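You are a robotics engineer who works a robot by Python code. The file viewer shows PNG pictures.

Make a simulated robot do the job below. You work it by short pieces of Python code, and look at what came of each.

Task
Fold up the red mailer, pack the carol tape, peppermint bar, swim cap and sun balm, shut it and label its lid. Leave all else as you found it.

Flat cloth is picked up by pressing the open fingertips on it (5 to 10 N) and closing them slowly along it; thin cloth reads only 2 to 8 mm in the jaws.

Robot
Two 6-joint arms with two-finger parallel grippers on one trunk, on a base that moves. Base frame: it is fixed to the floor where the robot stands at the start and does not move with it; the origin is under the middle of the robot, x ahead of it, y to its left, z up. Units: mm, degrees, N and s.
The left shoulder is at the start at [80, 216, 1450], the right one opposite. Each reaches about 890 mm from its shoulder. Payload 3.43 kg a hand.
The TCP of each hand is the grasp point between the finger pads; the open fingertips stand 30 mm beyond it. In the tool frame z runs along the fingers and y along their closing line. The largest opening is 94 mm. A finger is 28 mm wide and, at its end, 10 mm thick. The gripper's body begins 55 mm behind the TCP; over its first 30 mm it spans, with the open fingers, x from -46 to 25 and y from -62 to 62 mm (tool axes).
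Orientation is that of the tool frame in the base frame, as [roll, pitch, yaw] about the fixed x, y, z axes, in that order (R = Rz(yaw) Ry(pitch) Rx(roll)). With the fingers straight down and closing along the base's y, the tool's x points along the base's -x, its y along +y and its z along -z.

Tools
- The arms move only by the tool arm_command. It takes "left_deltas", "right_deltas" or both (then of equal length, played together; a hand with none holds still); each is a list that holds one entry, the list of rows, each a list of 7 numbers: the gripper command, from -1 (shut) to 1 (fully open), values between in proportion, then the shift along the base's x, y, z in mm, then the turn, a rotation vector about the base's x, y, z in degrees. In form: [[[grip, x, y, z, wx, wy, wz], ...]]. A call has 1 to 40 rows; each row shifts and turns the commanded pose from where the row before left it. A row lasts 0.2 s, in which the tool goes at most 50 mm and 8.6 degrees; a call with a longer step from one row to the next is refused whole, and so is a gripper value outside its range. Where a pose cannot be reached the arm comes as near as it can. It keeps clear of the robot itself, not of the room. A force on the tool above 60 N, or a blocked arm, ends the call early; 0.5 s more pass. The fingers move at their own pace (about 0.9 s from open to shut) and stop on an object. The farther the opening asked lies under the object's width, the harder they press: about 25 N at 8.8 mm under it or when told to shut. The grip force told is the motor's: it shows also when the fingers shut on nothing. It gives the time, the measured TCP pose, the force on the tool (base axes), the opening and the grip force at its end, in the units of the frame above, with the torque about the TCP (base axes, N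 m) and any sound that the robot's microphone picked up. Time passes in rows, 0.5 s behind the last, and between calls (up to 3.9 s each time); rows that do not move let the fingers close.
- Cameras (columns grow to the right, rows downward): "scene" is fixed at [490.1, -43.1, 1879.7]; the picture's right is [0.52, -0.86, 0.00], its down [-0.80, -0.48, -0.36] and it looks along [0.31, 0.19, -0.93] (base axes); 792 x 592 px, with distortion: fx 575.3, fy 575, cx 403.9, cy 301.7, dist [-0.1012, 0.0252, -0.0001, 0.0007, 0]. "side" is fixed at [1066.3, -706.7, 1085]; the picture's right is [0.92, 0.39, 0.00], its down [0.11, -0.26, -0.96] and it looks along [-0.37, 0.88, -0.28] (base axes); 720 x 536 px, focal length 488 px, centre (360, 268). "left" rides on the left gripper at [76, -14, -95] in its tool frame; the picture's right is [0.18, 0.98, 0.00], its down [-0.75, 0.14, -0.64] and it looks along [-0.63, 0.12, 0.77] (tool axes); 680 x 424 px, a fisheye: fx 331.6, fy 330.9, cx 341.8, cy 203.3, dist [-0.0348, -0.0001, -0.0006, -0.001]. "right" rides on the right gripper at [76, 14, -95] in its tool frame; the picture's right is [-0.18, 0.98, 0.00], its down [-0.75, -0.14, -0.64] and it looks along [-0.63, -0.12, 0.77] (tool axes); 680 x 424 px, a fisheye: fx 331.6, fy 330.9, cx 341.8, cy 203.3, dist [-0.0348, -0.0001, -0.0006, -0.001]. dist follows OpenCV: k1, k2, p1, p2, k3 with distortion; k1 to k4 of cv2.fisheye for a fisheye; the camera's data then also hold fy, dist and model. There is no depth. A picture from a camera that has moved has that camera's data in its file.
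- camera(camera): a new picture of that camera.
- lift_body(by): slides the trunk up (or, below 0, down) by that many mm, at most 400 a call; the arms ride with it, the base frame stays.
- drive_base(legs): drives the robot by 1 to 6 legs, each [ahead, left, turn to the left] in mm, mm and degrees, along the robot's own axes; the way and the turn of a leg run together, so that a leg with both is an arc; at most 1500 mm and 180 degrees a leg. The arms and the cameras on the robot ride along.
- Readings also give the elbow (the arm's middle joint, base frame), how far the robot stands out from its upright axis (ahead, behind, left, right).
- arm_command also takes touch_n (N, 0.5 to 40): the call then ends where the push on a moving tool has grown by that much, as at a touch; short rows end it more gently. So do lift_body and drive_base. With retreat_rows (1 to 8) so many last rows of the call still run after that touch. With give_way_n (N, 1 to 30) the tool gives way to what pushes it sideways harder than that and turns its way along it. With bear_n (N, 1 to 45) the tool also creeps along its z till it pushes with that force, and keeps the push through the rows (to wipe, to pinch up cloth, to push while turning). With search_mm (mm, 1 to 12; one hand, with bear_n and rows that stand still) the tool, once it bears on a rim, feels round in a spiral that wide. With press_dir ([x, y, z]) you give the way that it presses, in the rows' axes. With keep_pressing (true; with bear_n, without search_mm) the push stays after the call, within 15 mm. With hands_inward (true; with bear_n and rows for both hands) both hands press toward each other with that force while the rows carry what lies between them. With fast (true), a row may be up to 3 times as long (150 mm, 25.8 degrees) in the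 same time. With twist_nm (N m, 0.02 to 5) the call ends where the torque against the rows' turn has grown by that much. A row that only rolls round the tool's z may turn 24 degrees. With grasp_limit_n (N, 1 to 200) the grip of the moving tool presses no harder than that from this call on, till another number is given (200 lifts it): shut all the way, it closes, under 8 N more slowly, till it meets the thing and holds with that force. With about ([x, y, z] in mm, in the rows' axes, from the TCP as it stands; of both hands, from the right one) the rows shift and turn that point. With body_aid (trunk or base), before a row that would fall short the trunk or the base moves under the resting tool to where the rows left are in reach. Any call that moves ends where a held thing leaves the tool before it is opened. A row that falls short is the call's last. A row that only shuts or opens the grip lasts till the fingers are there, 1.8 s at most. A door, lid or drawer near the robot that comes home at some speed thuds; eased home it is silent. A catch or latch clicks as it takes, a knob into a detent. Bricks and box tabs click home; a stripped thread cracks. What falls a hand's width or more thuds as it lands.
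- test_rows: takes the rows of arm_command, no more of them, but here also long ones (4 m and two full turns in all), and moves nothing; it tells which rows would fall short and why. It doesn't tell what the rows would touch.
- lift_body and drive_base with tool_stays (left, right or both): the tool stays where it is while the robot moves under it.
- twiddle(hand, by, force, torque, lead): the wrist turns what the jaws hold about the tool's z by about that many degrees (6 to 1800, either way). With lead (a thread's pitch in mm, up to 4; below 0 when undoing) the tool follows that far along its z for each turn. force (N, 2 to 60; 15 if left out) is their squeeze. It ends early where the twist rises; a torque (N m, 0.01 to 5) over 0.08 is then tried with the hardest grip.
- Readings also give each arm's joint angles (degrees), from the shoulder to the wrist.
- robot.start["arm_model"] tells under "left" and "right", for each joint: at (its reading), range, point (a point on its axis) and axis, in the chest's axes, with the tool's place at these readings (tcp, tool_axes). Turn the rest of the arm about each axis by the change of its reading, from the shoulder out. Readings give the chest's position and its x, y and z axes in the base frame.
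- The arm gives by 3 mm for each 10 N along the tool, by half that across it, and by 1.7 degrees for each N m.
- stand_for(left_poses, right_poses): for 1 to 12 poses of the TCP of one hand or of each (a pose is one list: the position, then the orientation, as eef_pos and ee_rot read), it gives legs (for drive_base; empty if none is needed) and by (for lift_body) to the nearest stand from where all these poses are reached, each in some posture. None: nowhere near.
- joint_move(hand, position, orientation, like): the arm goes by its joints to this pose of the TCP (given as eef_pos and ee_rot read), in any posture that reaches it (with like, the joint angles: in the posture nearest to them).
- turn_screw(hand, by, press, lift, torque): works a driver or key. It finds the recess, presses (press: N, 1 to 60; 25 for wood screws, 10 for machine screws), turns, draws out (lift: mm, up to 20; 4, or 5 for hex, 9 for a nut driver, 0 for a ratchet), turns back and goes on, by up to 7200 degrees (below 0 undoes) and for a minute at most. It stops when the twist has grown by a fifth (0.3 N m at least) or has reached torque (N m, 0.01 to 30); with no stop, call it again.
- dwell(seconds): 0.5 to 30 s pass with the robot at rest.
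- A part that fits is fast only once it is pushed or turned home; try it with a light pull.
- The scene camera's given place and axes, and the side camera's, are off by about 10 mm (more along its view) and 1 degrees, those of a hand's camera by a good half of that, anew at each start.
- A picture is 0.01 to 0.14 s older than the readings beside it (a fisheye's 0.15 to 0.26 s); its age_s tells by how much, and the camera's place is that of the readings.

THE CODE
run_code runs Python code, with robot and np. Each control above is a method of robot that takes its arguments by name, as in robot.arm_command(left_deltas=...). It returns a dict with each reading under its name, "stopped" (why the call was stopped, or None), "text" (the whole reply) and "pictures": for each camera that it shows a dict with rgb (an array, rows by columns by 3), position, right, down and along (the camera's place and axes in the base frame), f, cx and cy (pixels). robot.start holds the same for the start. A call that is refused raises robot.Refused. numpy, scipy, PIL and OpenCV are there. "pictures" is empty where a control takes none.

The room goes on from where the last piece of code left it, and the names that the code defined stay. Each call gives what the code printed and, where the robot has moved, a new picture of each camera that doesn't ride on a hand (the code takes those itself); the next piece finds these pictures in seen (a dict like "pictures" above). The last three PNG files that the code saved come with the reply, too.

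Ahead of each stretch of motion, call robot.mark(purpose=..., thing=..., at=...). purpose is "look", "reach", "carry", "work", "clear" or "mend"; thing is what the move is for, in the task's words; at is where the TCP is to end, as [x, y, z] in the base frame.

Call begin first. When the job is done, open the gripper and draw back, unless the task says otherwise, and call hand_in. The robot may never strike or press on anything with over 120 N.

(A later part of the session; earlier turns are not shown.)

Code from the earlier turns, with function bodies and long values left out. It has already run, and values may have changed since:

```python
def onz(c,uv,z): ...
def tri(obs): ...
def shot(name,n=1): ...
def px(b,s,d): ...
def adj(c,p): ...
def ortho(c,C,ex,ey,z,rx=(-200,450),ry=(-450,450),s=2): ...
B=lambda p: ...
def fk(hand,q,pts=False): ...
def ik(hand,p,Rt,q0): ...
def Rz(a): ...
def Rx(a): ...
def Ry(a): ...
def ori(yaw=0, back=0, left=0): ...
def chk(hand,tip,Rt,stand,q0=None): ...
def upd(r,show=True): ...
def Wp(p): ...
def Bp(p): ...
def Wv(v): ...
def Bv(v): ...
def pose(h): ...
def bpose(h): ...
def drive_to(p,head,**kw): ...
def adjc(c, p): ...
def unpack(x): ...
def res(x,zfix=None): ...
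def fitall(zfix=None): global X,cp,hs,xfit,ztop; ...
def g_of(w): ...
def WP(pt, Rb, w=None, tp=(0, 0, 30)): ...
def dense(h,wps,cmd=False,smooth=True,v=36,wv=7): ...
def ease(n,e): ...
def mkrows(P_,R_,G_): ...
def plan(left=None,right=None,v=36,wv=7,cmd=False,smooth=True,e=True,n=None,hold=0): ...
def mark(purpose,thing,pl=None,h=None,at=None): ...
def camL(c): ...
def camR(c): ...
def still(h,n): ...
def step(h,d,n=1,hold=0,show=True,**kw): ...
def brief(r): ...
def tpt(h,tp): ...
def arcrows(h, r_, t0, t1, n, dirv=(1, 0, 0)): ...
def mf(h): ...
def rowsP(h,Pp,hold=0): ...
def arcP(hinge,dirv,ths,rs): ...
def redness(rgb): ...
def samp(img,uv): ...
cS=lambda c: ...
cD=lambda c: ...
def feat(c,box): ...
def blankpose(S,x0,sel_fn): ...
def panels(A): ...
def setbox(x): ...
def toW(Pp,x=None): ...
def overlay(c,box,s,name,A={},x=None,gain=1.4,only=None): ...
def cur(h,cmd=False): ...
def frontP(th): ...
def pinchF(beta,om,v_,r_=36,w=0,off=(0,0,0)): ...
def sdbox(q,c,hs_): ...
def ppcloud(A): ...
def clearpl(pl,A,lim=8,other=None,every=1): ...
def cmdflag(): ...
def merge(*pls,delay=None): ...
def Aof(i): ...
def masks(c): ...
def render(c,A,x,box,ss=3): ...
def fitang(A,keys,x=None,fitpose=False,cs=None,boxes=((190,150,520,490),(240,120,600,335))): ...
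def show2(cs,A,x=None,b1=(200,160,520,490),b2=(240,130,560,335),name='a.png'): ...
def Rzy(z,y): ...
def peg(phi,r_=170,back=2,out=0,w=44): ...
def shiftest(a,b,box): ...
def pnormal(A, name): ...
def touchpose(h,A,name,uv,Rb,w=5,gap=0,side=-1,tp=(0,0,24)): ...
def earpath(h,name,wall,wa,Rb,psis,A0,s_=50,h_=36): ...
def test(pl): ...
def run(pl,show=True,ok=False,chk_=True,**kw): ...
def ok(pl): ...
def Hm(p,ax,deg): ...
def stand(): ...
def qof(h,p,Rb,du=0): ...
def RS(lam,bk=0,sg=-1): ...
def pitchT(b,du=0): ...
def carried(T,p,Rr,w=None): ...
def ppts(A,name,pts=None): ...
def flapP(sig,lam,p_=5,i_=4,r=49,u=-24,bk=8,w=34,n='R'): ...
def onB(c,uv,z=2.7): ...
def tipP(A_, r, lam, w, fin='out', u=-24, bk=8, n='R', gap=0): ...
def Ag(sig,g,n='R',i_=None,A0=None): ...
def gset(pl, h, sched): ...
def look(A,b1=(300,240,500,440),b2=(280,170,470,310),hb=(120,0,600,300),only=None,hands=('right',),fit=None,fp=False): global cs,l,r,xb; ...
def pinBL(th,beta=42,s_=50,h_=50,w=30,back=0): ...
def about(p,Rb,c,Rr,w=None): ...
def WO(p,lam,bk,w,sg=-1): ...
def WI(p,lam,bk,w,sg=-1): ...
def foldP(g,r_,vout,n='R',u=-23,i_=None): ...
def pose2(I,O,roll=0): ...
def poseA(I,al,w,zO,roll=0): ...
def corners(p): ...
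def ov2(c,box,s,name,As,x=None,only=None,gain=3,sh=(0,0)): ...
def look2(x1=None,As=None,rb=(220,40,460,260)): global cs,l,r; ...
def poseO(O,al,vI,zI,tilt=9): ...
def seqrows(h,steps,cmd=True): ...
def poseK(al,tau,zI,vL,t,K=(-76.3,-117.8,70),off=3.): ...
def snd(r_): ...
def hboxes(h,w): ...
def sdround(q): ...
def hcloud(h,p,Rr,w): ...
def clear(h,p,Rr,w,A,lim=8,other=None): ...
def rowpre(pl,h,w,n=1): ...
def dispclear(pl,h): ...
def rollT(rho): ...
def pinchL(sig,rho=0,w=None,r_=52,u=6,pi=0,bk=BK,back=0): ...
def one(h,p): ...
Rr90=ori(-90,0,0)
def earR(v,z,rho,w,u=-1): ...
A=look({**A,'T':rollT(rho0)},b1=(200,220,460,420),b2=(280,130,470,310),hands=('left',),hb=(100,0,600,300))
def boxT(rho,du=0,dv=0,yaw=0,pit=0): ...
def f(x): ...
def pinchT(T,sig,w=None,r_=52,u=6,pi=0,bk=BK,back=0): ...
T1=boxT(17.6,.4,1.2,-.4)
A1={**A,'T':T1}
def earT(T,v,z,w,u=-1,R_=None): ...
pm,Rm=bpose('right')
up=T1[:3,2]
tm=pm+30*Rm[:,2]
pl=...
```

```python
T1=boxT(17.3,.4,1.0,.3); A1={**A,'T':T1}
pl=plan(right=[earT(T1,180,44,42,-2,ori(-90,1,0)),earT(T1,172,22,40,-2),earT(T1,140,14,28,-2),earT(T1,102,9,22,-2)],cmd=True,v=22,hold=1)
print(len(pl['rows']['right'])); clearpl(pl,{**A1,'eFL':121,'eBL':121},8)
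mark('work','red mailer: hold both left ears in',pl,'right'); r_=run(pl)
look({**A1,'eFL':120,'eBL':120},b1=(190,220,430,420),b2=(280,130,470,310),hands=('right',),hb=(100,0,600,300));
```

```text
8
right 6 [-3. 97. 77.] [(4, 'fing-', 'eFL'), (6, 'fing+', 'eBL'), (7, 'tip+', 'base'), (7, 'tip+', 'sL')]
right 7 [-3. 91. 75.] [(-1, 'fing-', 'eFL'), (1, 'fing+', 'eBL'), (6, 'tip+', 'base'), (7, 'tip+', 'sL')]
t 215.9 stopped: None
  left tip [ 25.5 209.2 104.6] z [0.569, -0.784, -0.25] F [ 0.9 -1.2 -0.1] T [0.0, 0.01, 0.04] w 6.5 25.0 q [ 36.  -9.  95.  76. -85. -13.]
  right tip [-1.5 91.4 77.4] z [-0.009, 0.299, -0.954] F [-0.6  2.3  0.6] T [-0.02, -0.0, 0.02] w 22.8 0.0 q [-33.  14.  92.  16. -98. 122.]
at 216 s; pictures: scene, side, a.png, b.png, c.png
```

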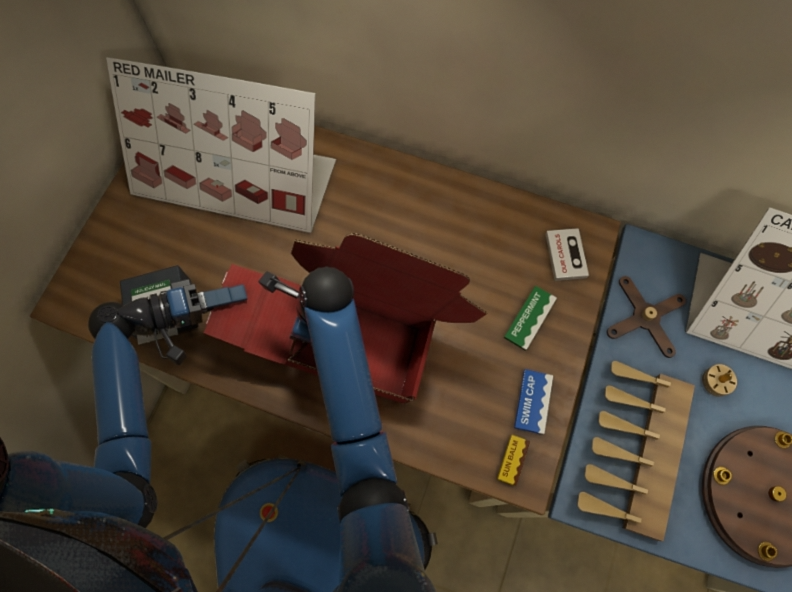

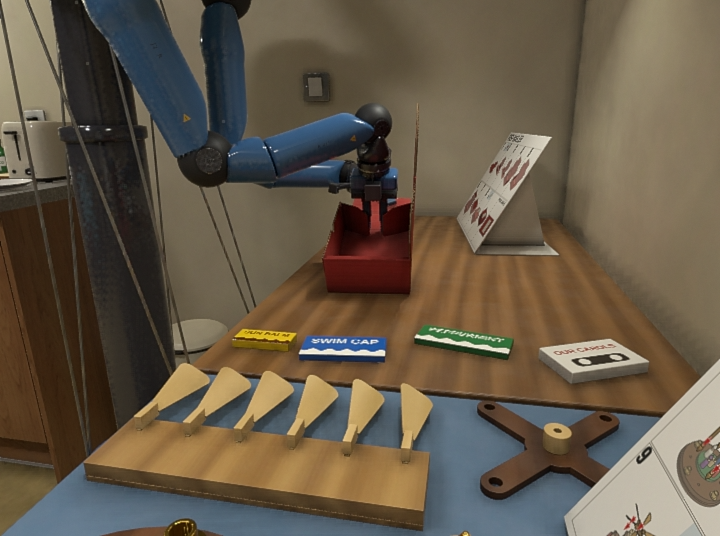

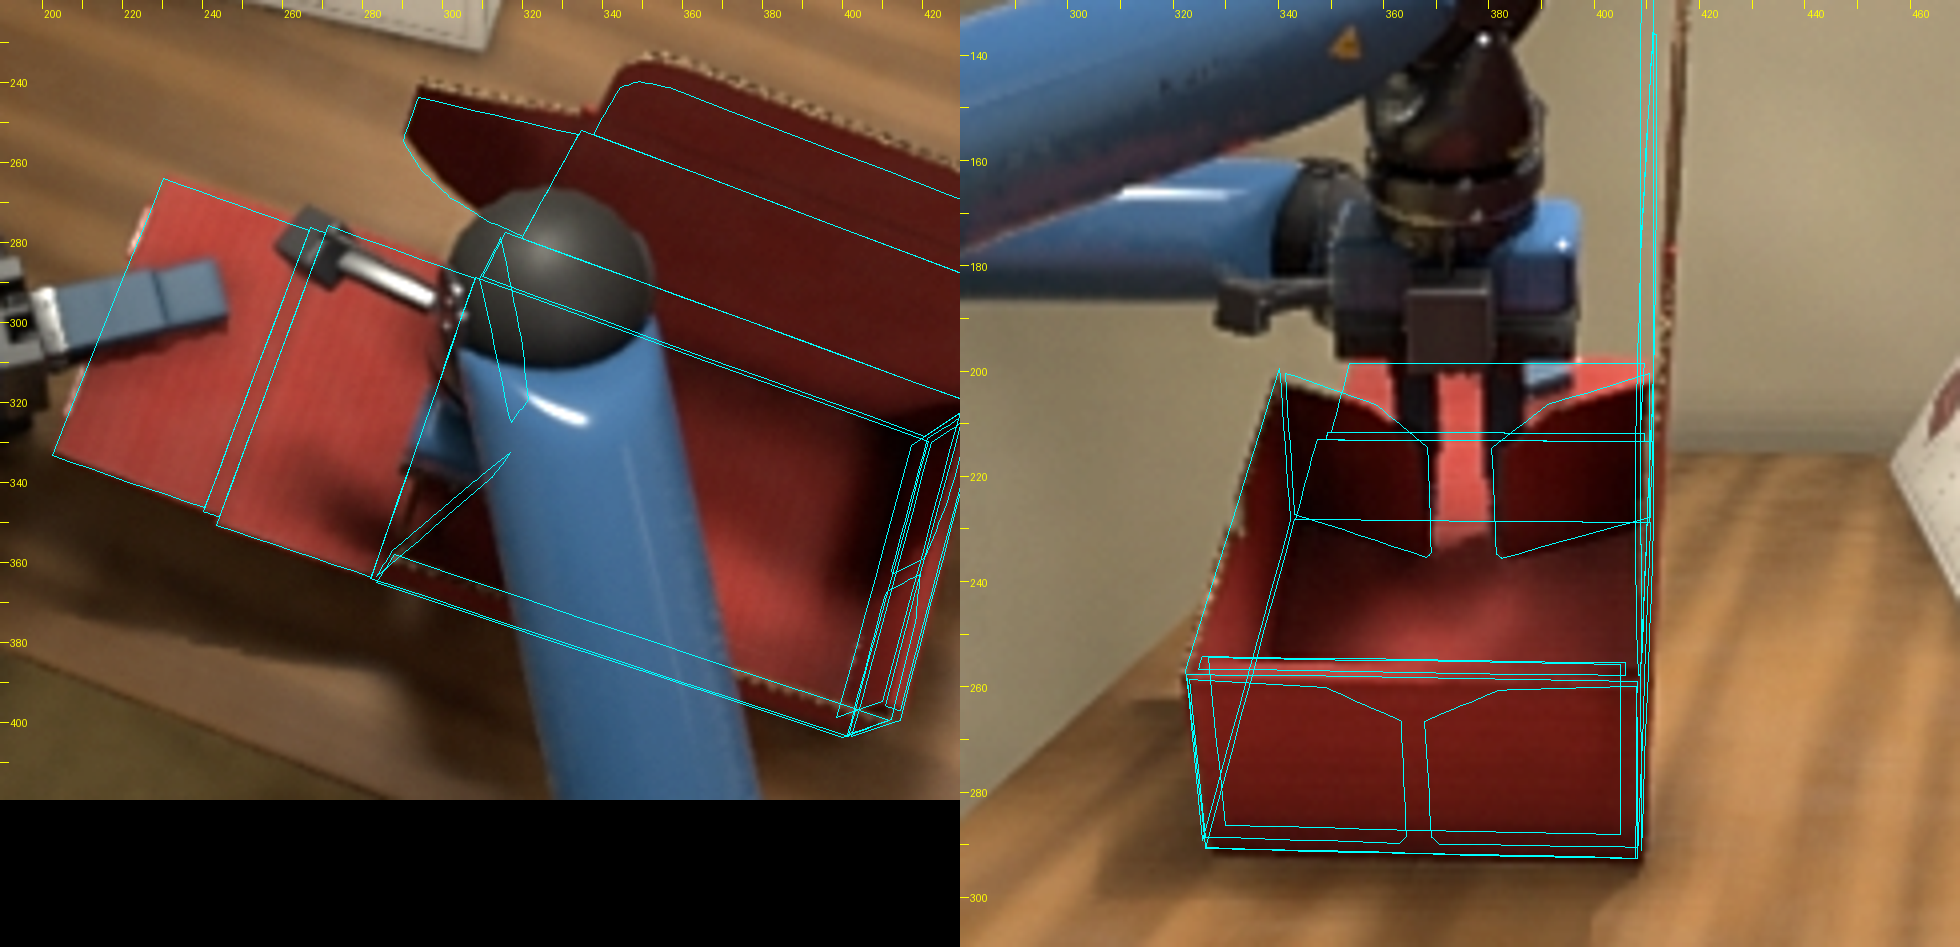

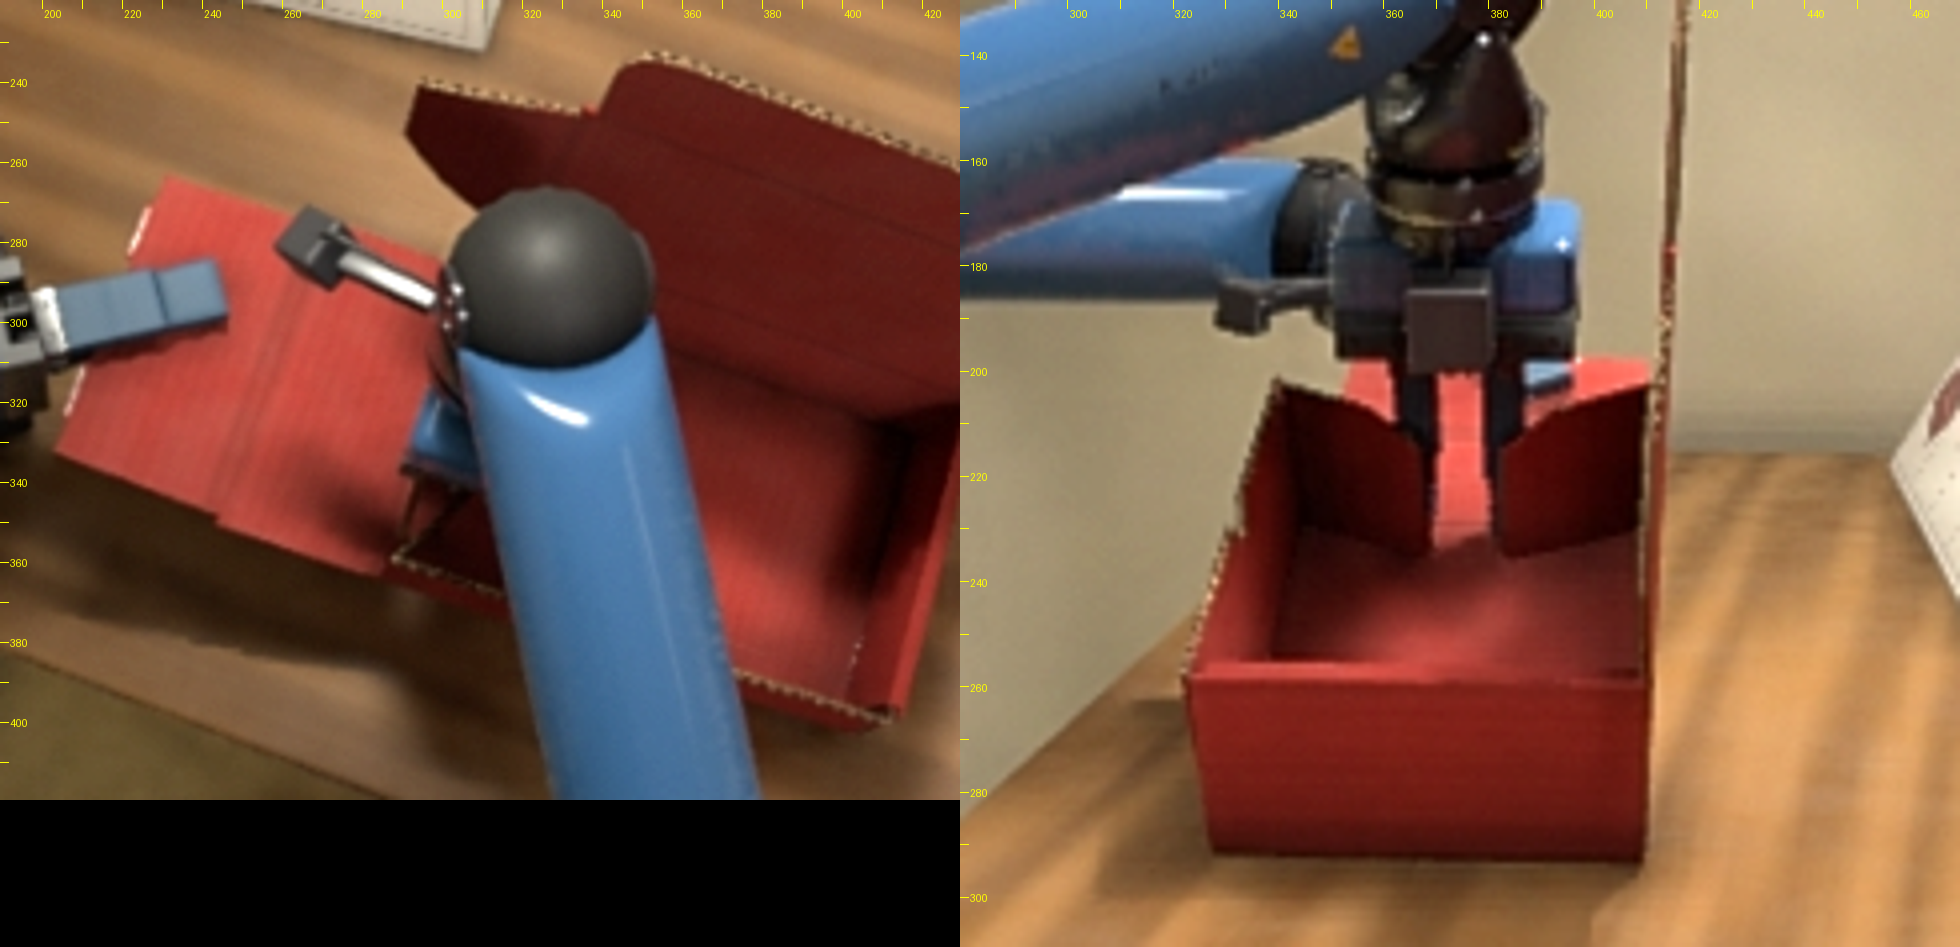

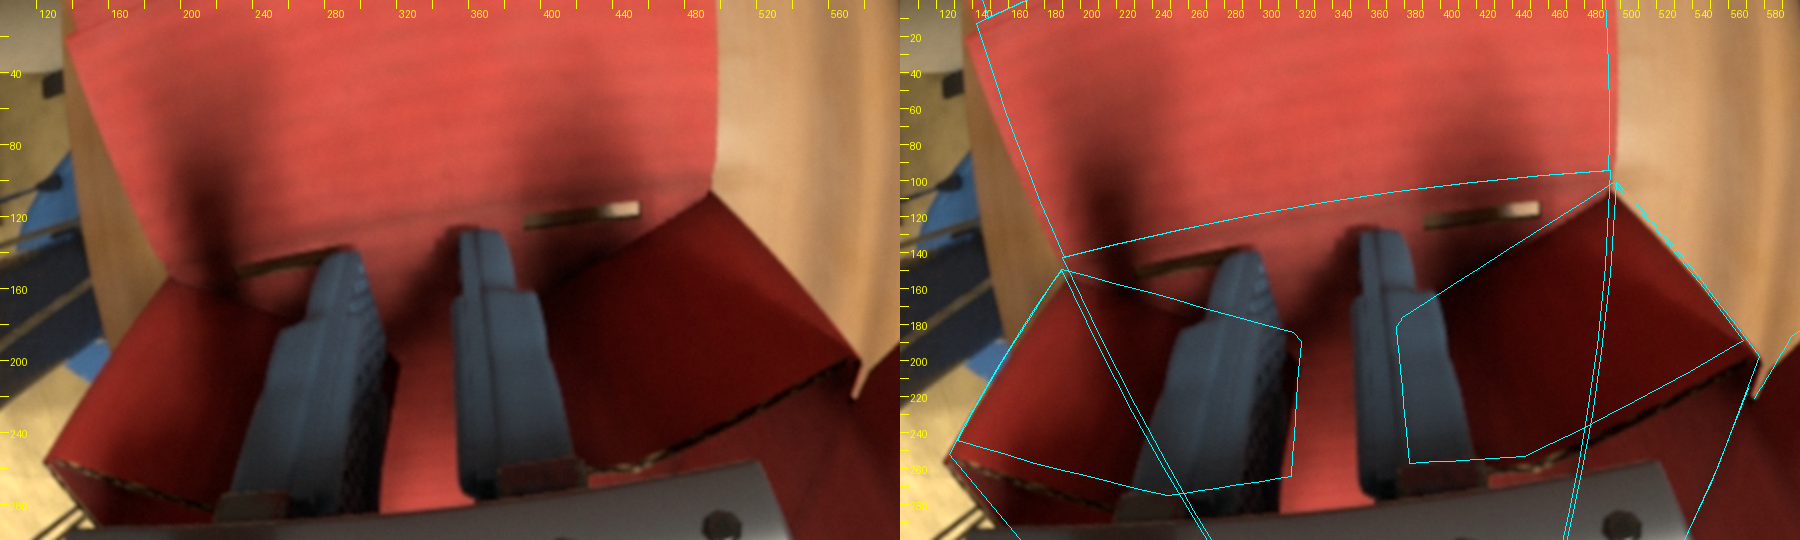

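```python
def Mi(A_): return A_.get('T',np.eye(4))@panels(A_)['iL'][0]
pL0,RL0=cur('left',True); M0=Mi({'T':T1})
def Lp(sig,T,w=None,pi=0): return carried(Mi({'T':T,'sL':sig,'pL':pi/2,'iL':pi/2})@np.linalg.inv(M0),pL0,RL0,w)
sch=[(3,17.3,4),(10,14.5,2),(18,11,2),(26,7,2),(33,3,1.5),(38,0,-1)]
sL=[];sR=[]
for sig,rho,z in sch:
    T=boxT(rho,.4,1.0,.3); sL.append((Lp(sig,T),2 if sig>3 else 1)); sR.append((earT(T,101,z,None,-2),2 if sig>3 else 1))
pl=merge(seqrows('left',sL+[(sL[-1][0],2)]),seqrows('right',sR+[(sR[-1][0],2)]))
print(ok(pl),dispclear(pl,'left'))
```

```text
True [26. 36. 38. 39. 39. 40. 39. 37. 35. 33. 31. 29. 29. 29.]
at 216 s; pictures: scene, side
```

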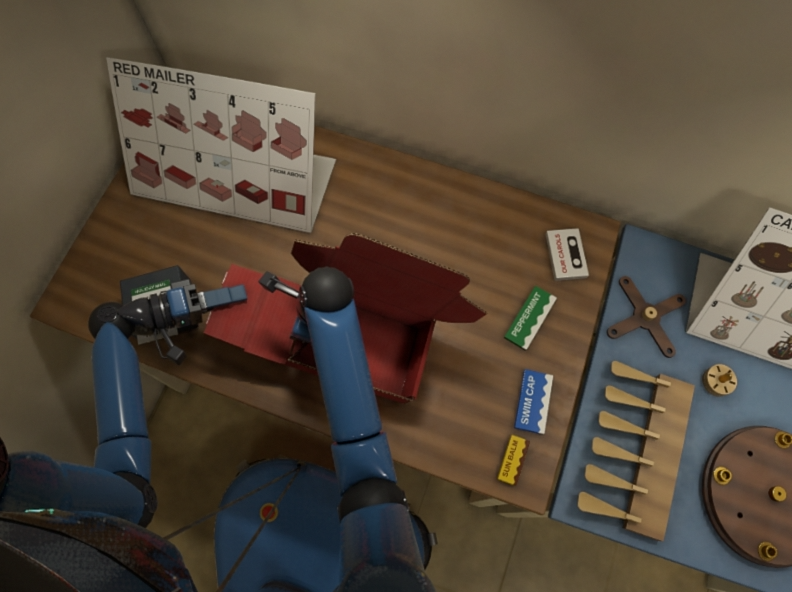

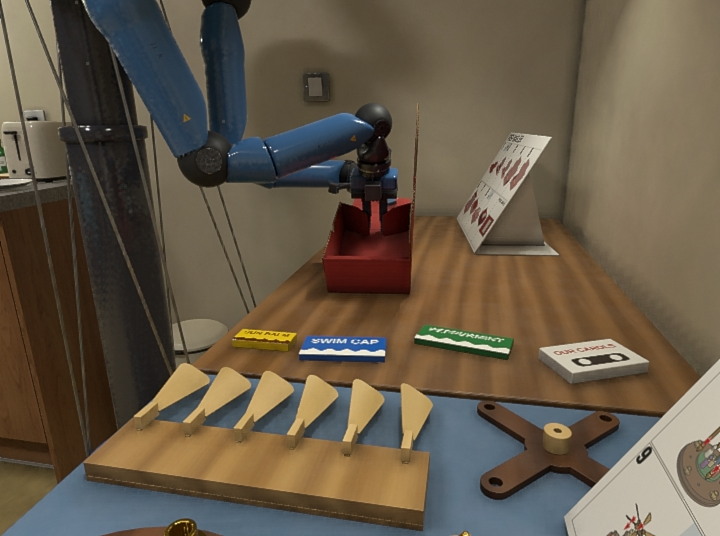

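```python
mark('work','red mailer: raise the left side wall',pl,'left'); r_=run(pl); print(mf('left'),mf('right'))
T0=boxT(0,.4,1.0,.3)
A2=look({**A,'T':T0,'sL':38,'eFL':120,'eBL':120},b1=(190,220,430,420),b2=(280,130,470,310),hands=('left',),hb=(100,0,600,300));
```

```text
t 218.6 stopped: None
  left tip [ 25.7 204.4  68.6] z [0.569, -0.64, -0.516] F [ 2.2 -1.7 -2.7] T [0.09, 0.19, -0.06] w 6.6 24.8 q [ 30. -13. 103.  58. -76. -16.]
  right tip [ -2.7 103.9   3.4] z [-0.004, 0.002, -1.0] F [-2.   1.6  8.4] T [0.0, -0.09, -0.02] w 22.4 0.1 q [-42.  21.  71.   0. -92. 127.]
[ 0.7 -1.2 -3. ] [-1.4  1.2  7.2]
at 219 s; pictures: scene, side, a.png, b.png, c.png
```

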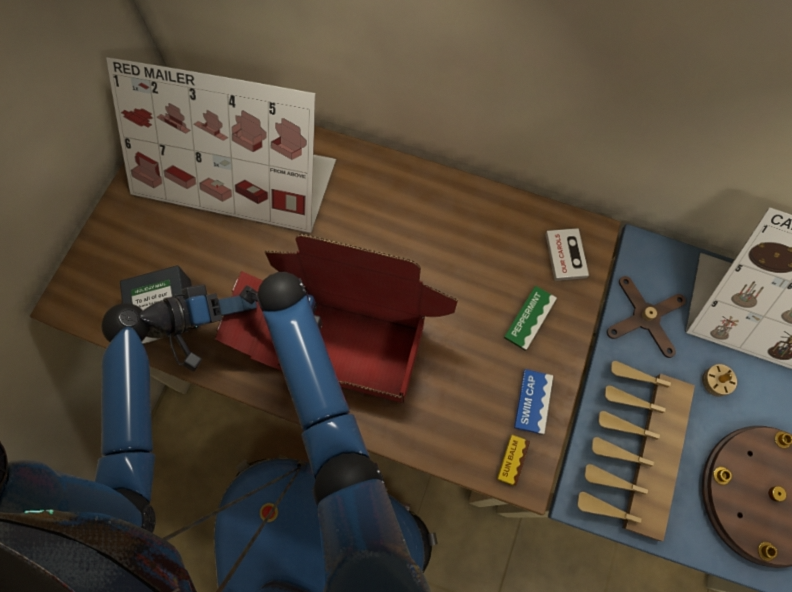

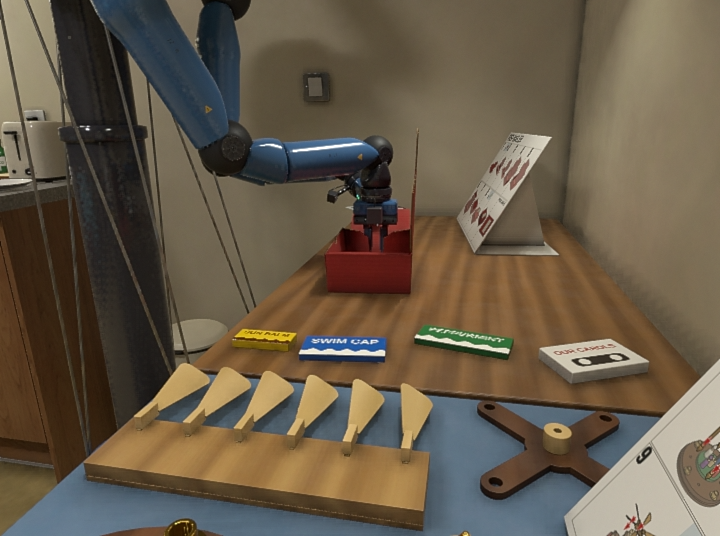

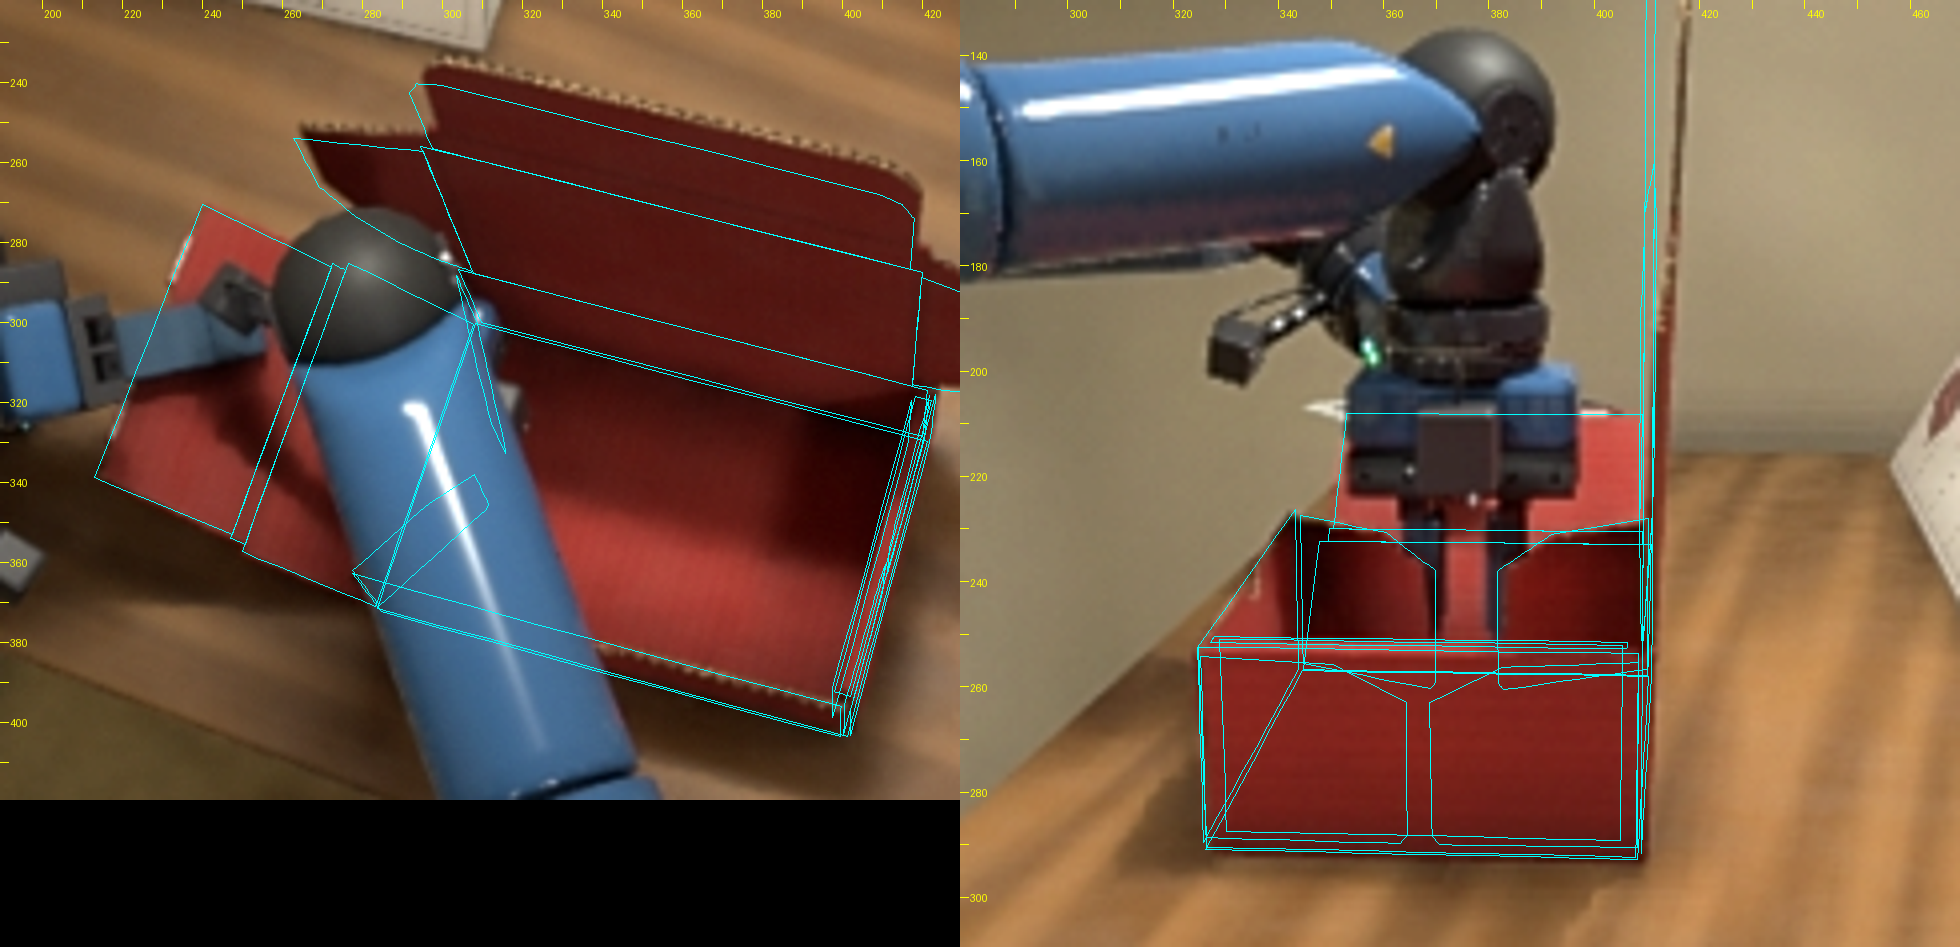

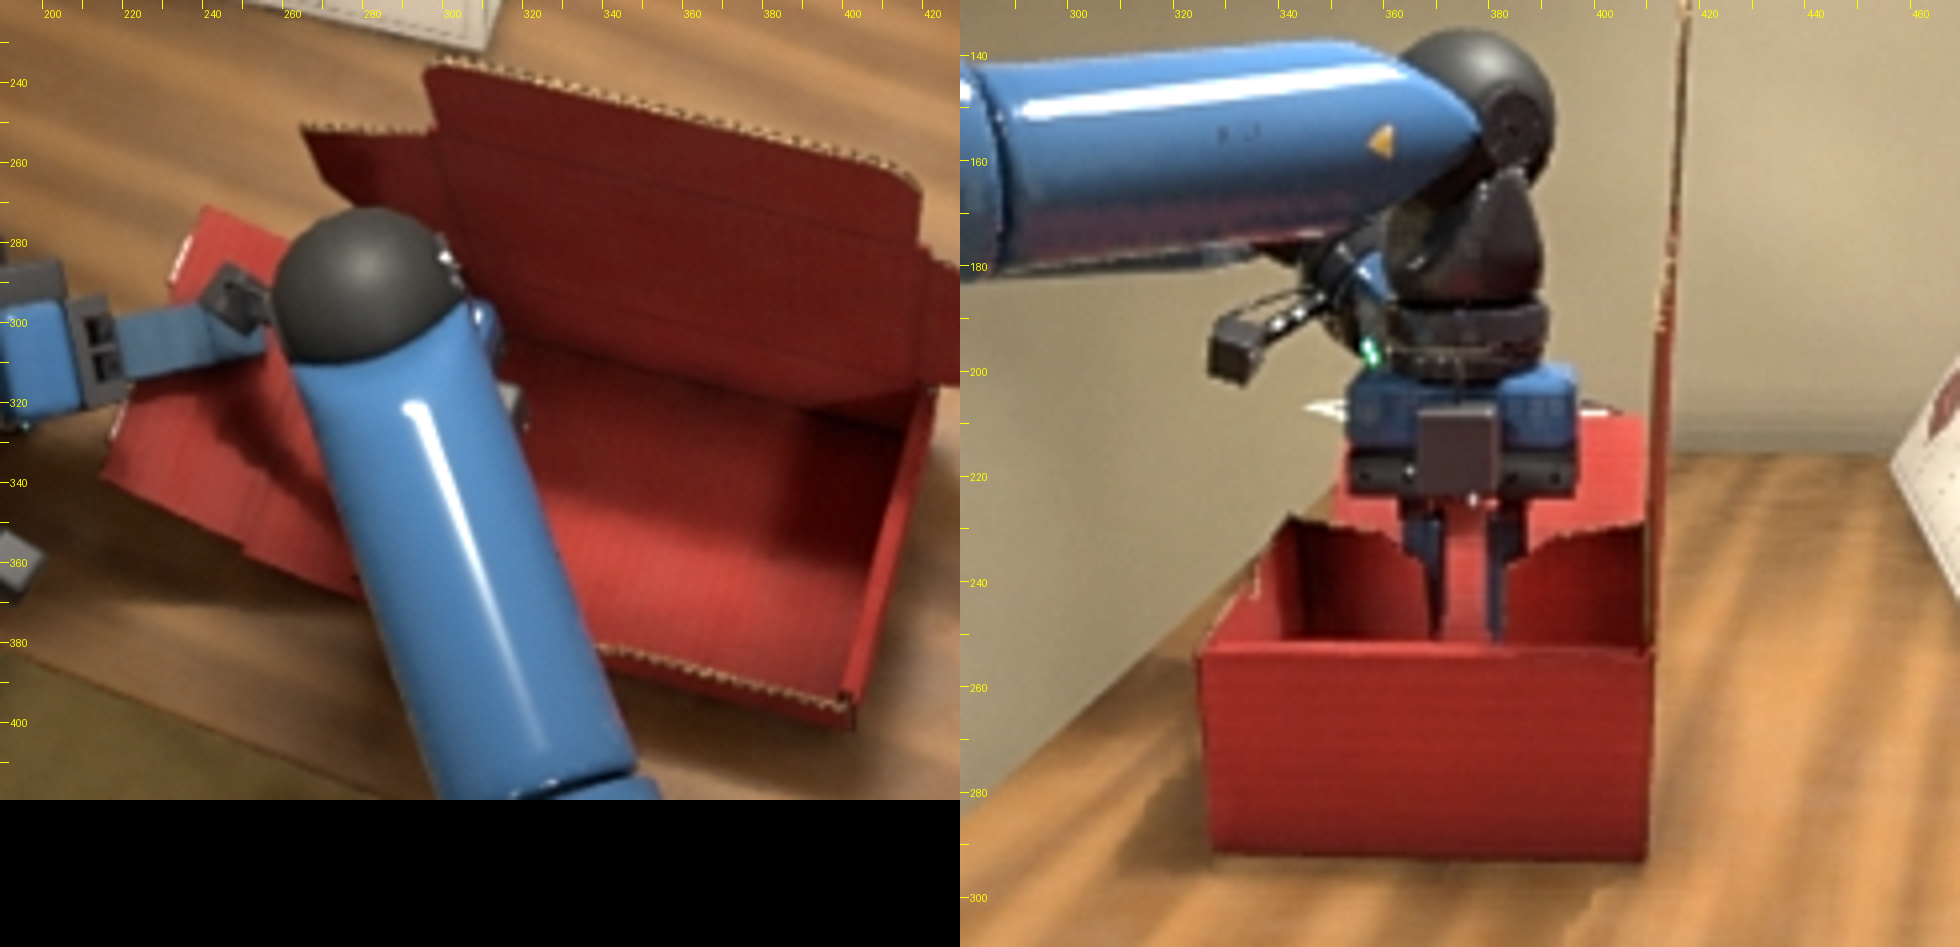

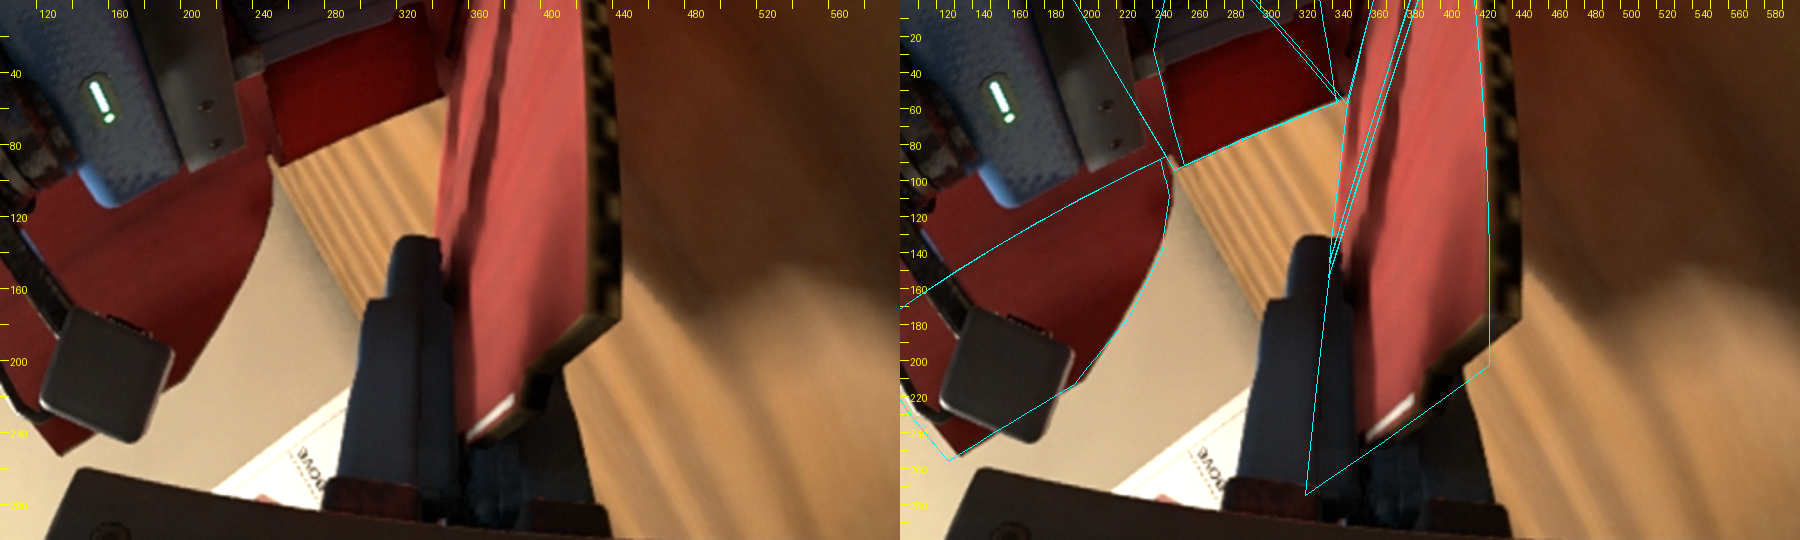

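```python
def RT(v,z,yaw,w=0,u=-2): return carried(T0,*WP((u,v,z),ori(yaw,0,0),w))
sR=[(RT(99,3,-90),1),(RT(88,4,-90),1),(RT(70,4.5,-90),1),(RT(48,4.5,-88),1),(RT(-40,4.5,-24),8),(RT(-58,4.5,-4,0,-5),3),(RT(-60,0,0,0,-5),1),(RT(-60,-3,0,0,-5),1)]
sL=[(Lp(38,T0),1),(Lp(41,T0),1),(Lp(45,T0),1),(Lp(50,T0),1),(Lp(60,T0),3),(Lp(70,T0),3),(Lp(80,T0),3),(Lp(86,T0),2),(Lp(89,T0),2)]
pR=gset(seqrows('right',sR),'right',[(0,0)]); pL=seqrows('left',sL); pl=merge(pL,pR); 
for h in pl['rows']: pl['rows'][h]+=[[pl['rows'][h][-1][0],0,0,0,0,0,0]]*2
print(ok(pl)); clearpl(dict(sm=pl['sm']),None,40,every=2); clearpl(dict(sm={'right':pl['sm']['right']}),{**A,'T':T0,'sL':60,'eFL':88,'eBL':88},20,other=('left',np.array([0,500,300.]),np.eye(3),5),every=3)
```

```text
True
left 0 [ 26. 204.  69.] [(25, 'fing-', 'other.cam')]
left 2 [ 26. 201.  74.] [(30, 'fing-', 'other.cam')]
right 0 [ -3. 102.  -1.] [(-1, 'tip+', 'table'), (25, 'cam', 'other.fing-'), (30, 'cam', 'other.tip-'), (35, 'cam', 'other.body')]
right 2 [-3. 89.  4.] [(4, 'tip+', 'table'), (30, 'cam', 'other.fing-'), (35, 'cam', 'other.tip-'), (40, 'cam', 'other.body')]
right 4 [-2. 49.  4.] [(4, 'tip+', 'table')]
right 6 [-2. 27.  4.] [(4, 'tip+', 'table')]
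right 8 [-2.  5.  5.] [(5, 'tip+', 'table')]
right 10 [ -2. -17.   5.] [(5, 'tip+', 'table')]
right 12 [ -2. -39.   5.] [(5, 'tip+', 'table')]
right 14 [ -4. -51.   4.] [(4, 'tip+', 'table')]
right 16 [ -5. -59.   0.] [(0, 'tip+', 'table')]
right 0 [ -3. 102.  -1.] [(-7, 'cam', 'iL'), (-4, 'tip+', 'base'), (-1, 'tip+', 'table'), (2, 'fing+', 'eBL'), (2, 'fing-', 'eFL')]
right 3 [-3. 71.  4.] [(2, 'tip+', 'base'), (4, 'tip+', 'table'), (19, 'cam', 'iL')]
right 6 [-2. 27.  4.] [(2, 'tip+', 'base'), (4, 'tip+', 'table')]
right 9 [-2. -6.  5.] [(2, 'tip+', 'base'), (5, 'tip+', 'table')]
right 12 [ -2. -39.   5.] [(2, 'tip+', 'base'), (5, 'tip+', 'table'), (18, 'body', 'iR'), (18, 'body', 'pR')]
right 15 [ -5. -57.   4.] [(2, 'tip+', 'base'), (4, 'tip+', 'table'), (11, 'body', 'pR'), (12, 'body', 'iR'), (15, 'body', 'sR')]
at 219 s; pictures: scene, side
```

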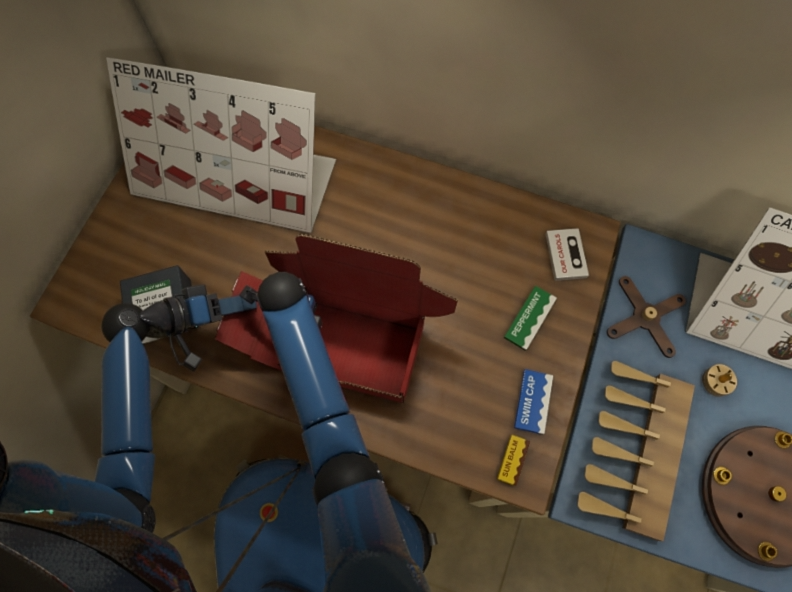

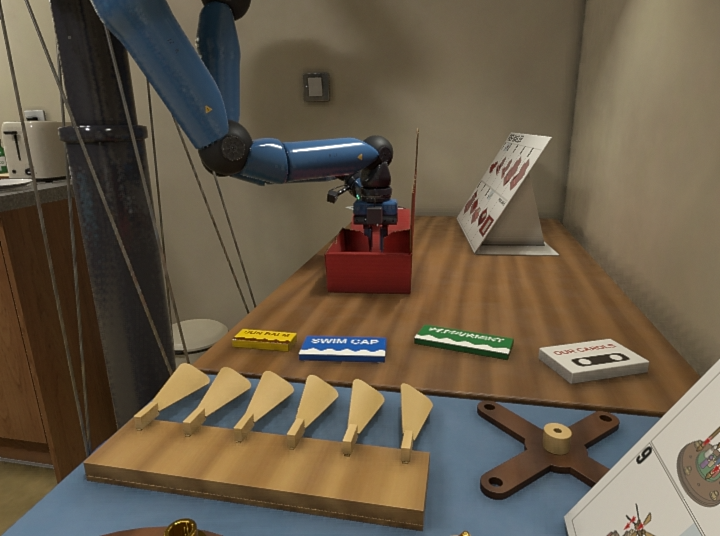

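```python
pR=rowpre(gset(seqrows('right',sR),'right',[(0,0)]),'right',0,1); pL=rowpre(seqrows('left',sL),'left',0,1); pl=merge(pL,pR)
for h in pl['rows']: pl['rows'][h]+=[[pl['rows'][h][-1][0],0,0,0,0,0,0]]*2
mark('work','red mailer: raise the left side wall',pl,'left'); r_=run(pl); print(mf('left'),mf('right'))
A2=look({**A,'T':T0,'sL':89,'eFL':90,'eBL':90},b1=(220,220,460,420),b2=(280,130,470,310),hands=('left','right'),hb=(0,0,680,424));
```

```text
t 223.2 stopped: None
  left tip [ 24.9 118.9 106.5] z [0.565, -0.024, -0.825] F [ -1.9  -7.8 -10.8] T [-0.5, -0.1, -0.15] w 7.0 25.1 q [-20. -12. 122. -13. -78.  24.]
  right tip [ -3.1 -53.    9.8] z [0.007, 0.014, -1.0] F [ 1.9 10.7 21.7] T [0.39, 0.13, -0.19] w 0.0 18.3 q [-24.   8.  90.   1. -98.  19.]
[ -3.1  -8.  -11.3] [ 2.2 11.7 22. ]
at 223 s; pictures: scene, side, a.png, b.png, c.png
```

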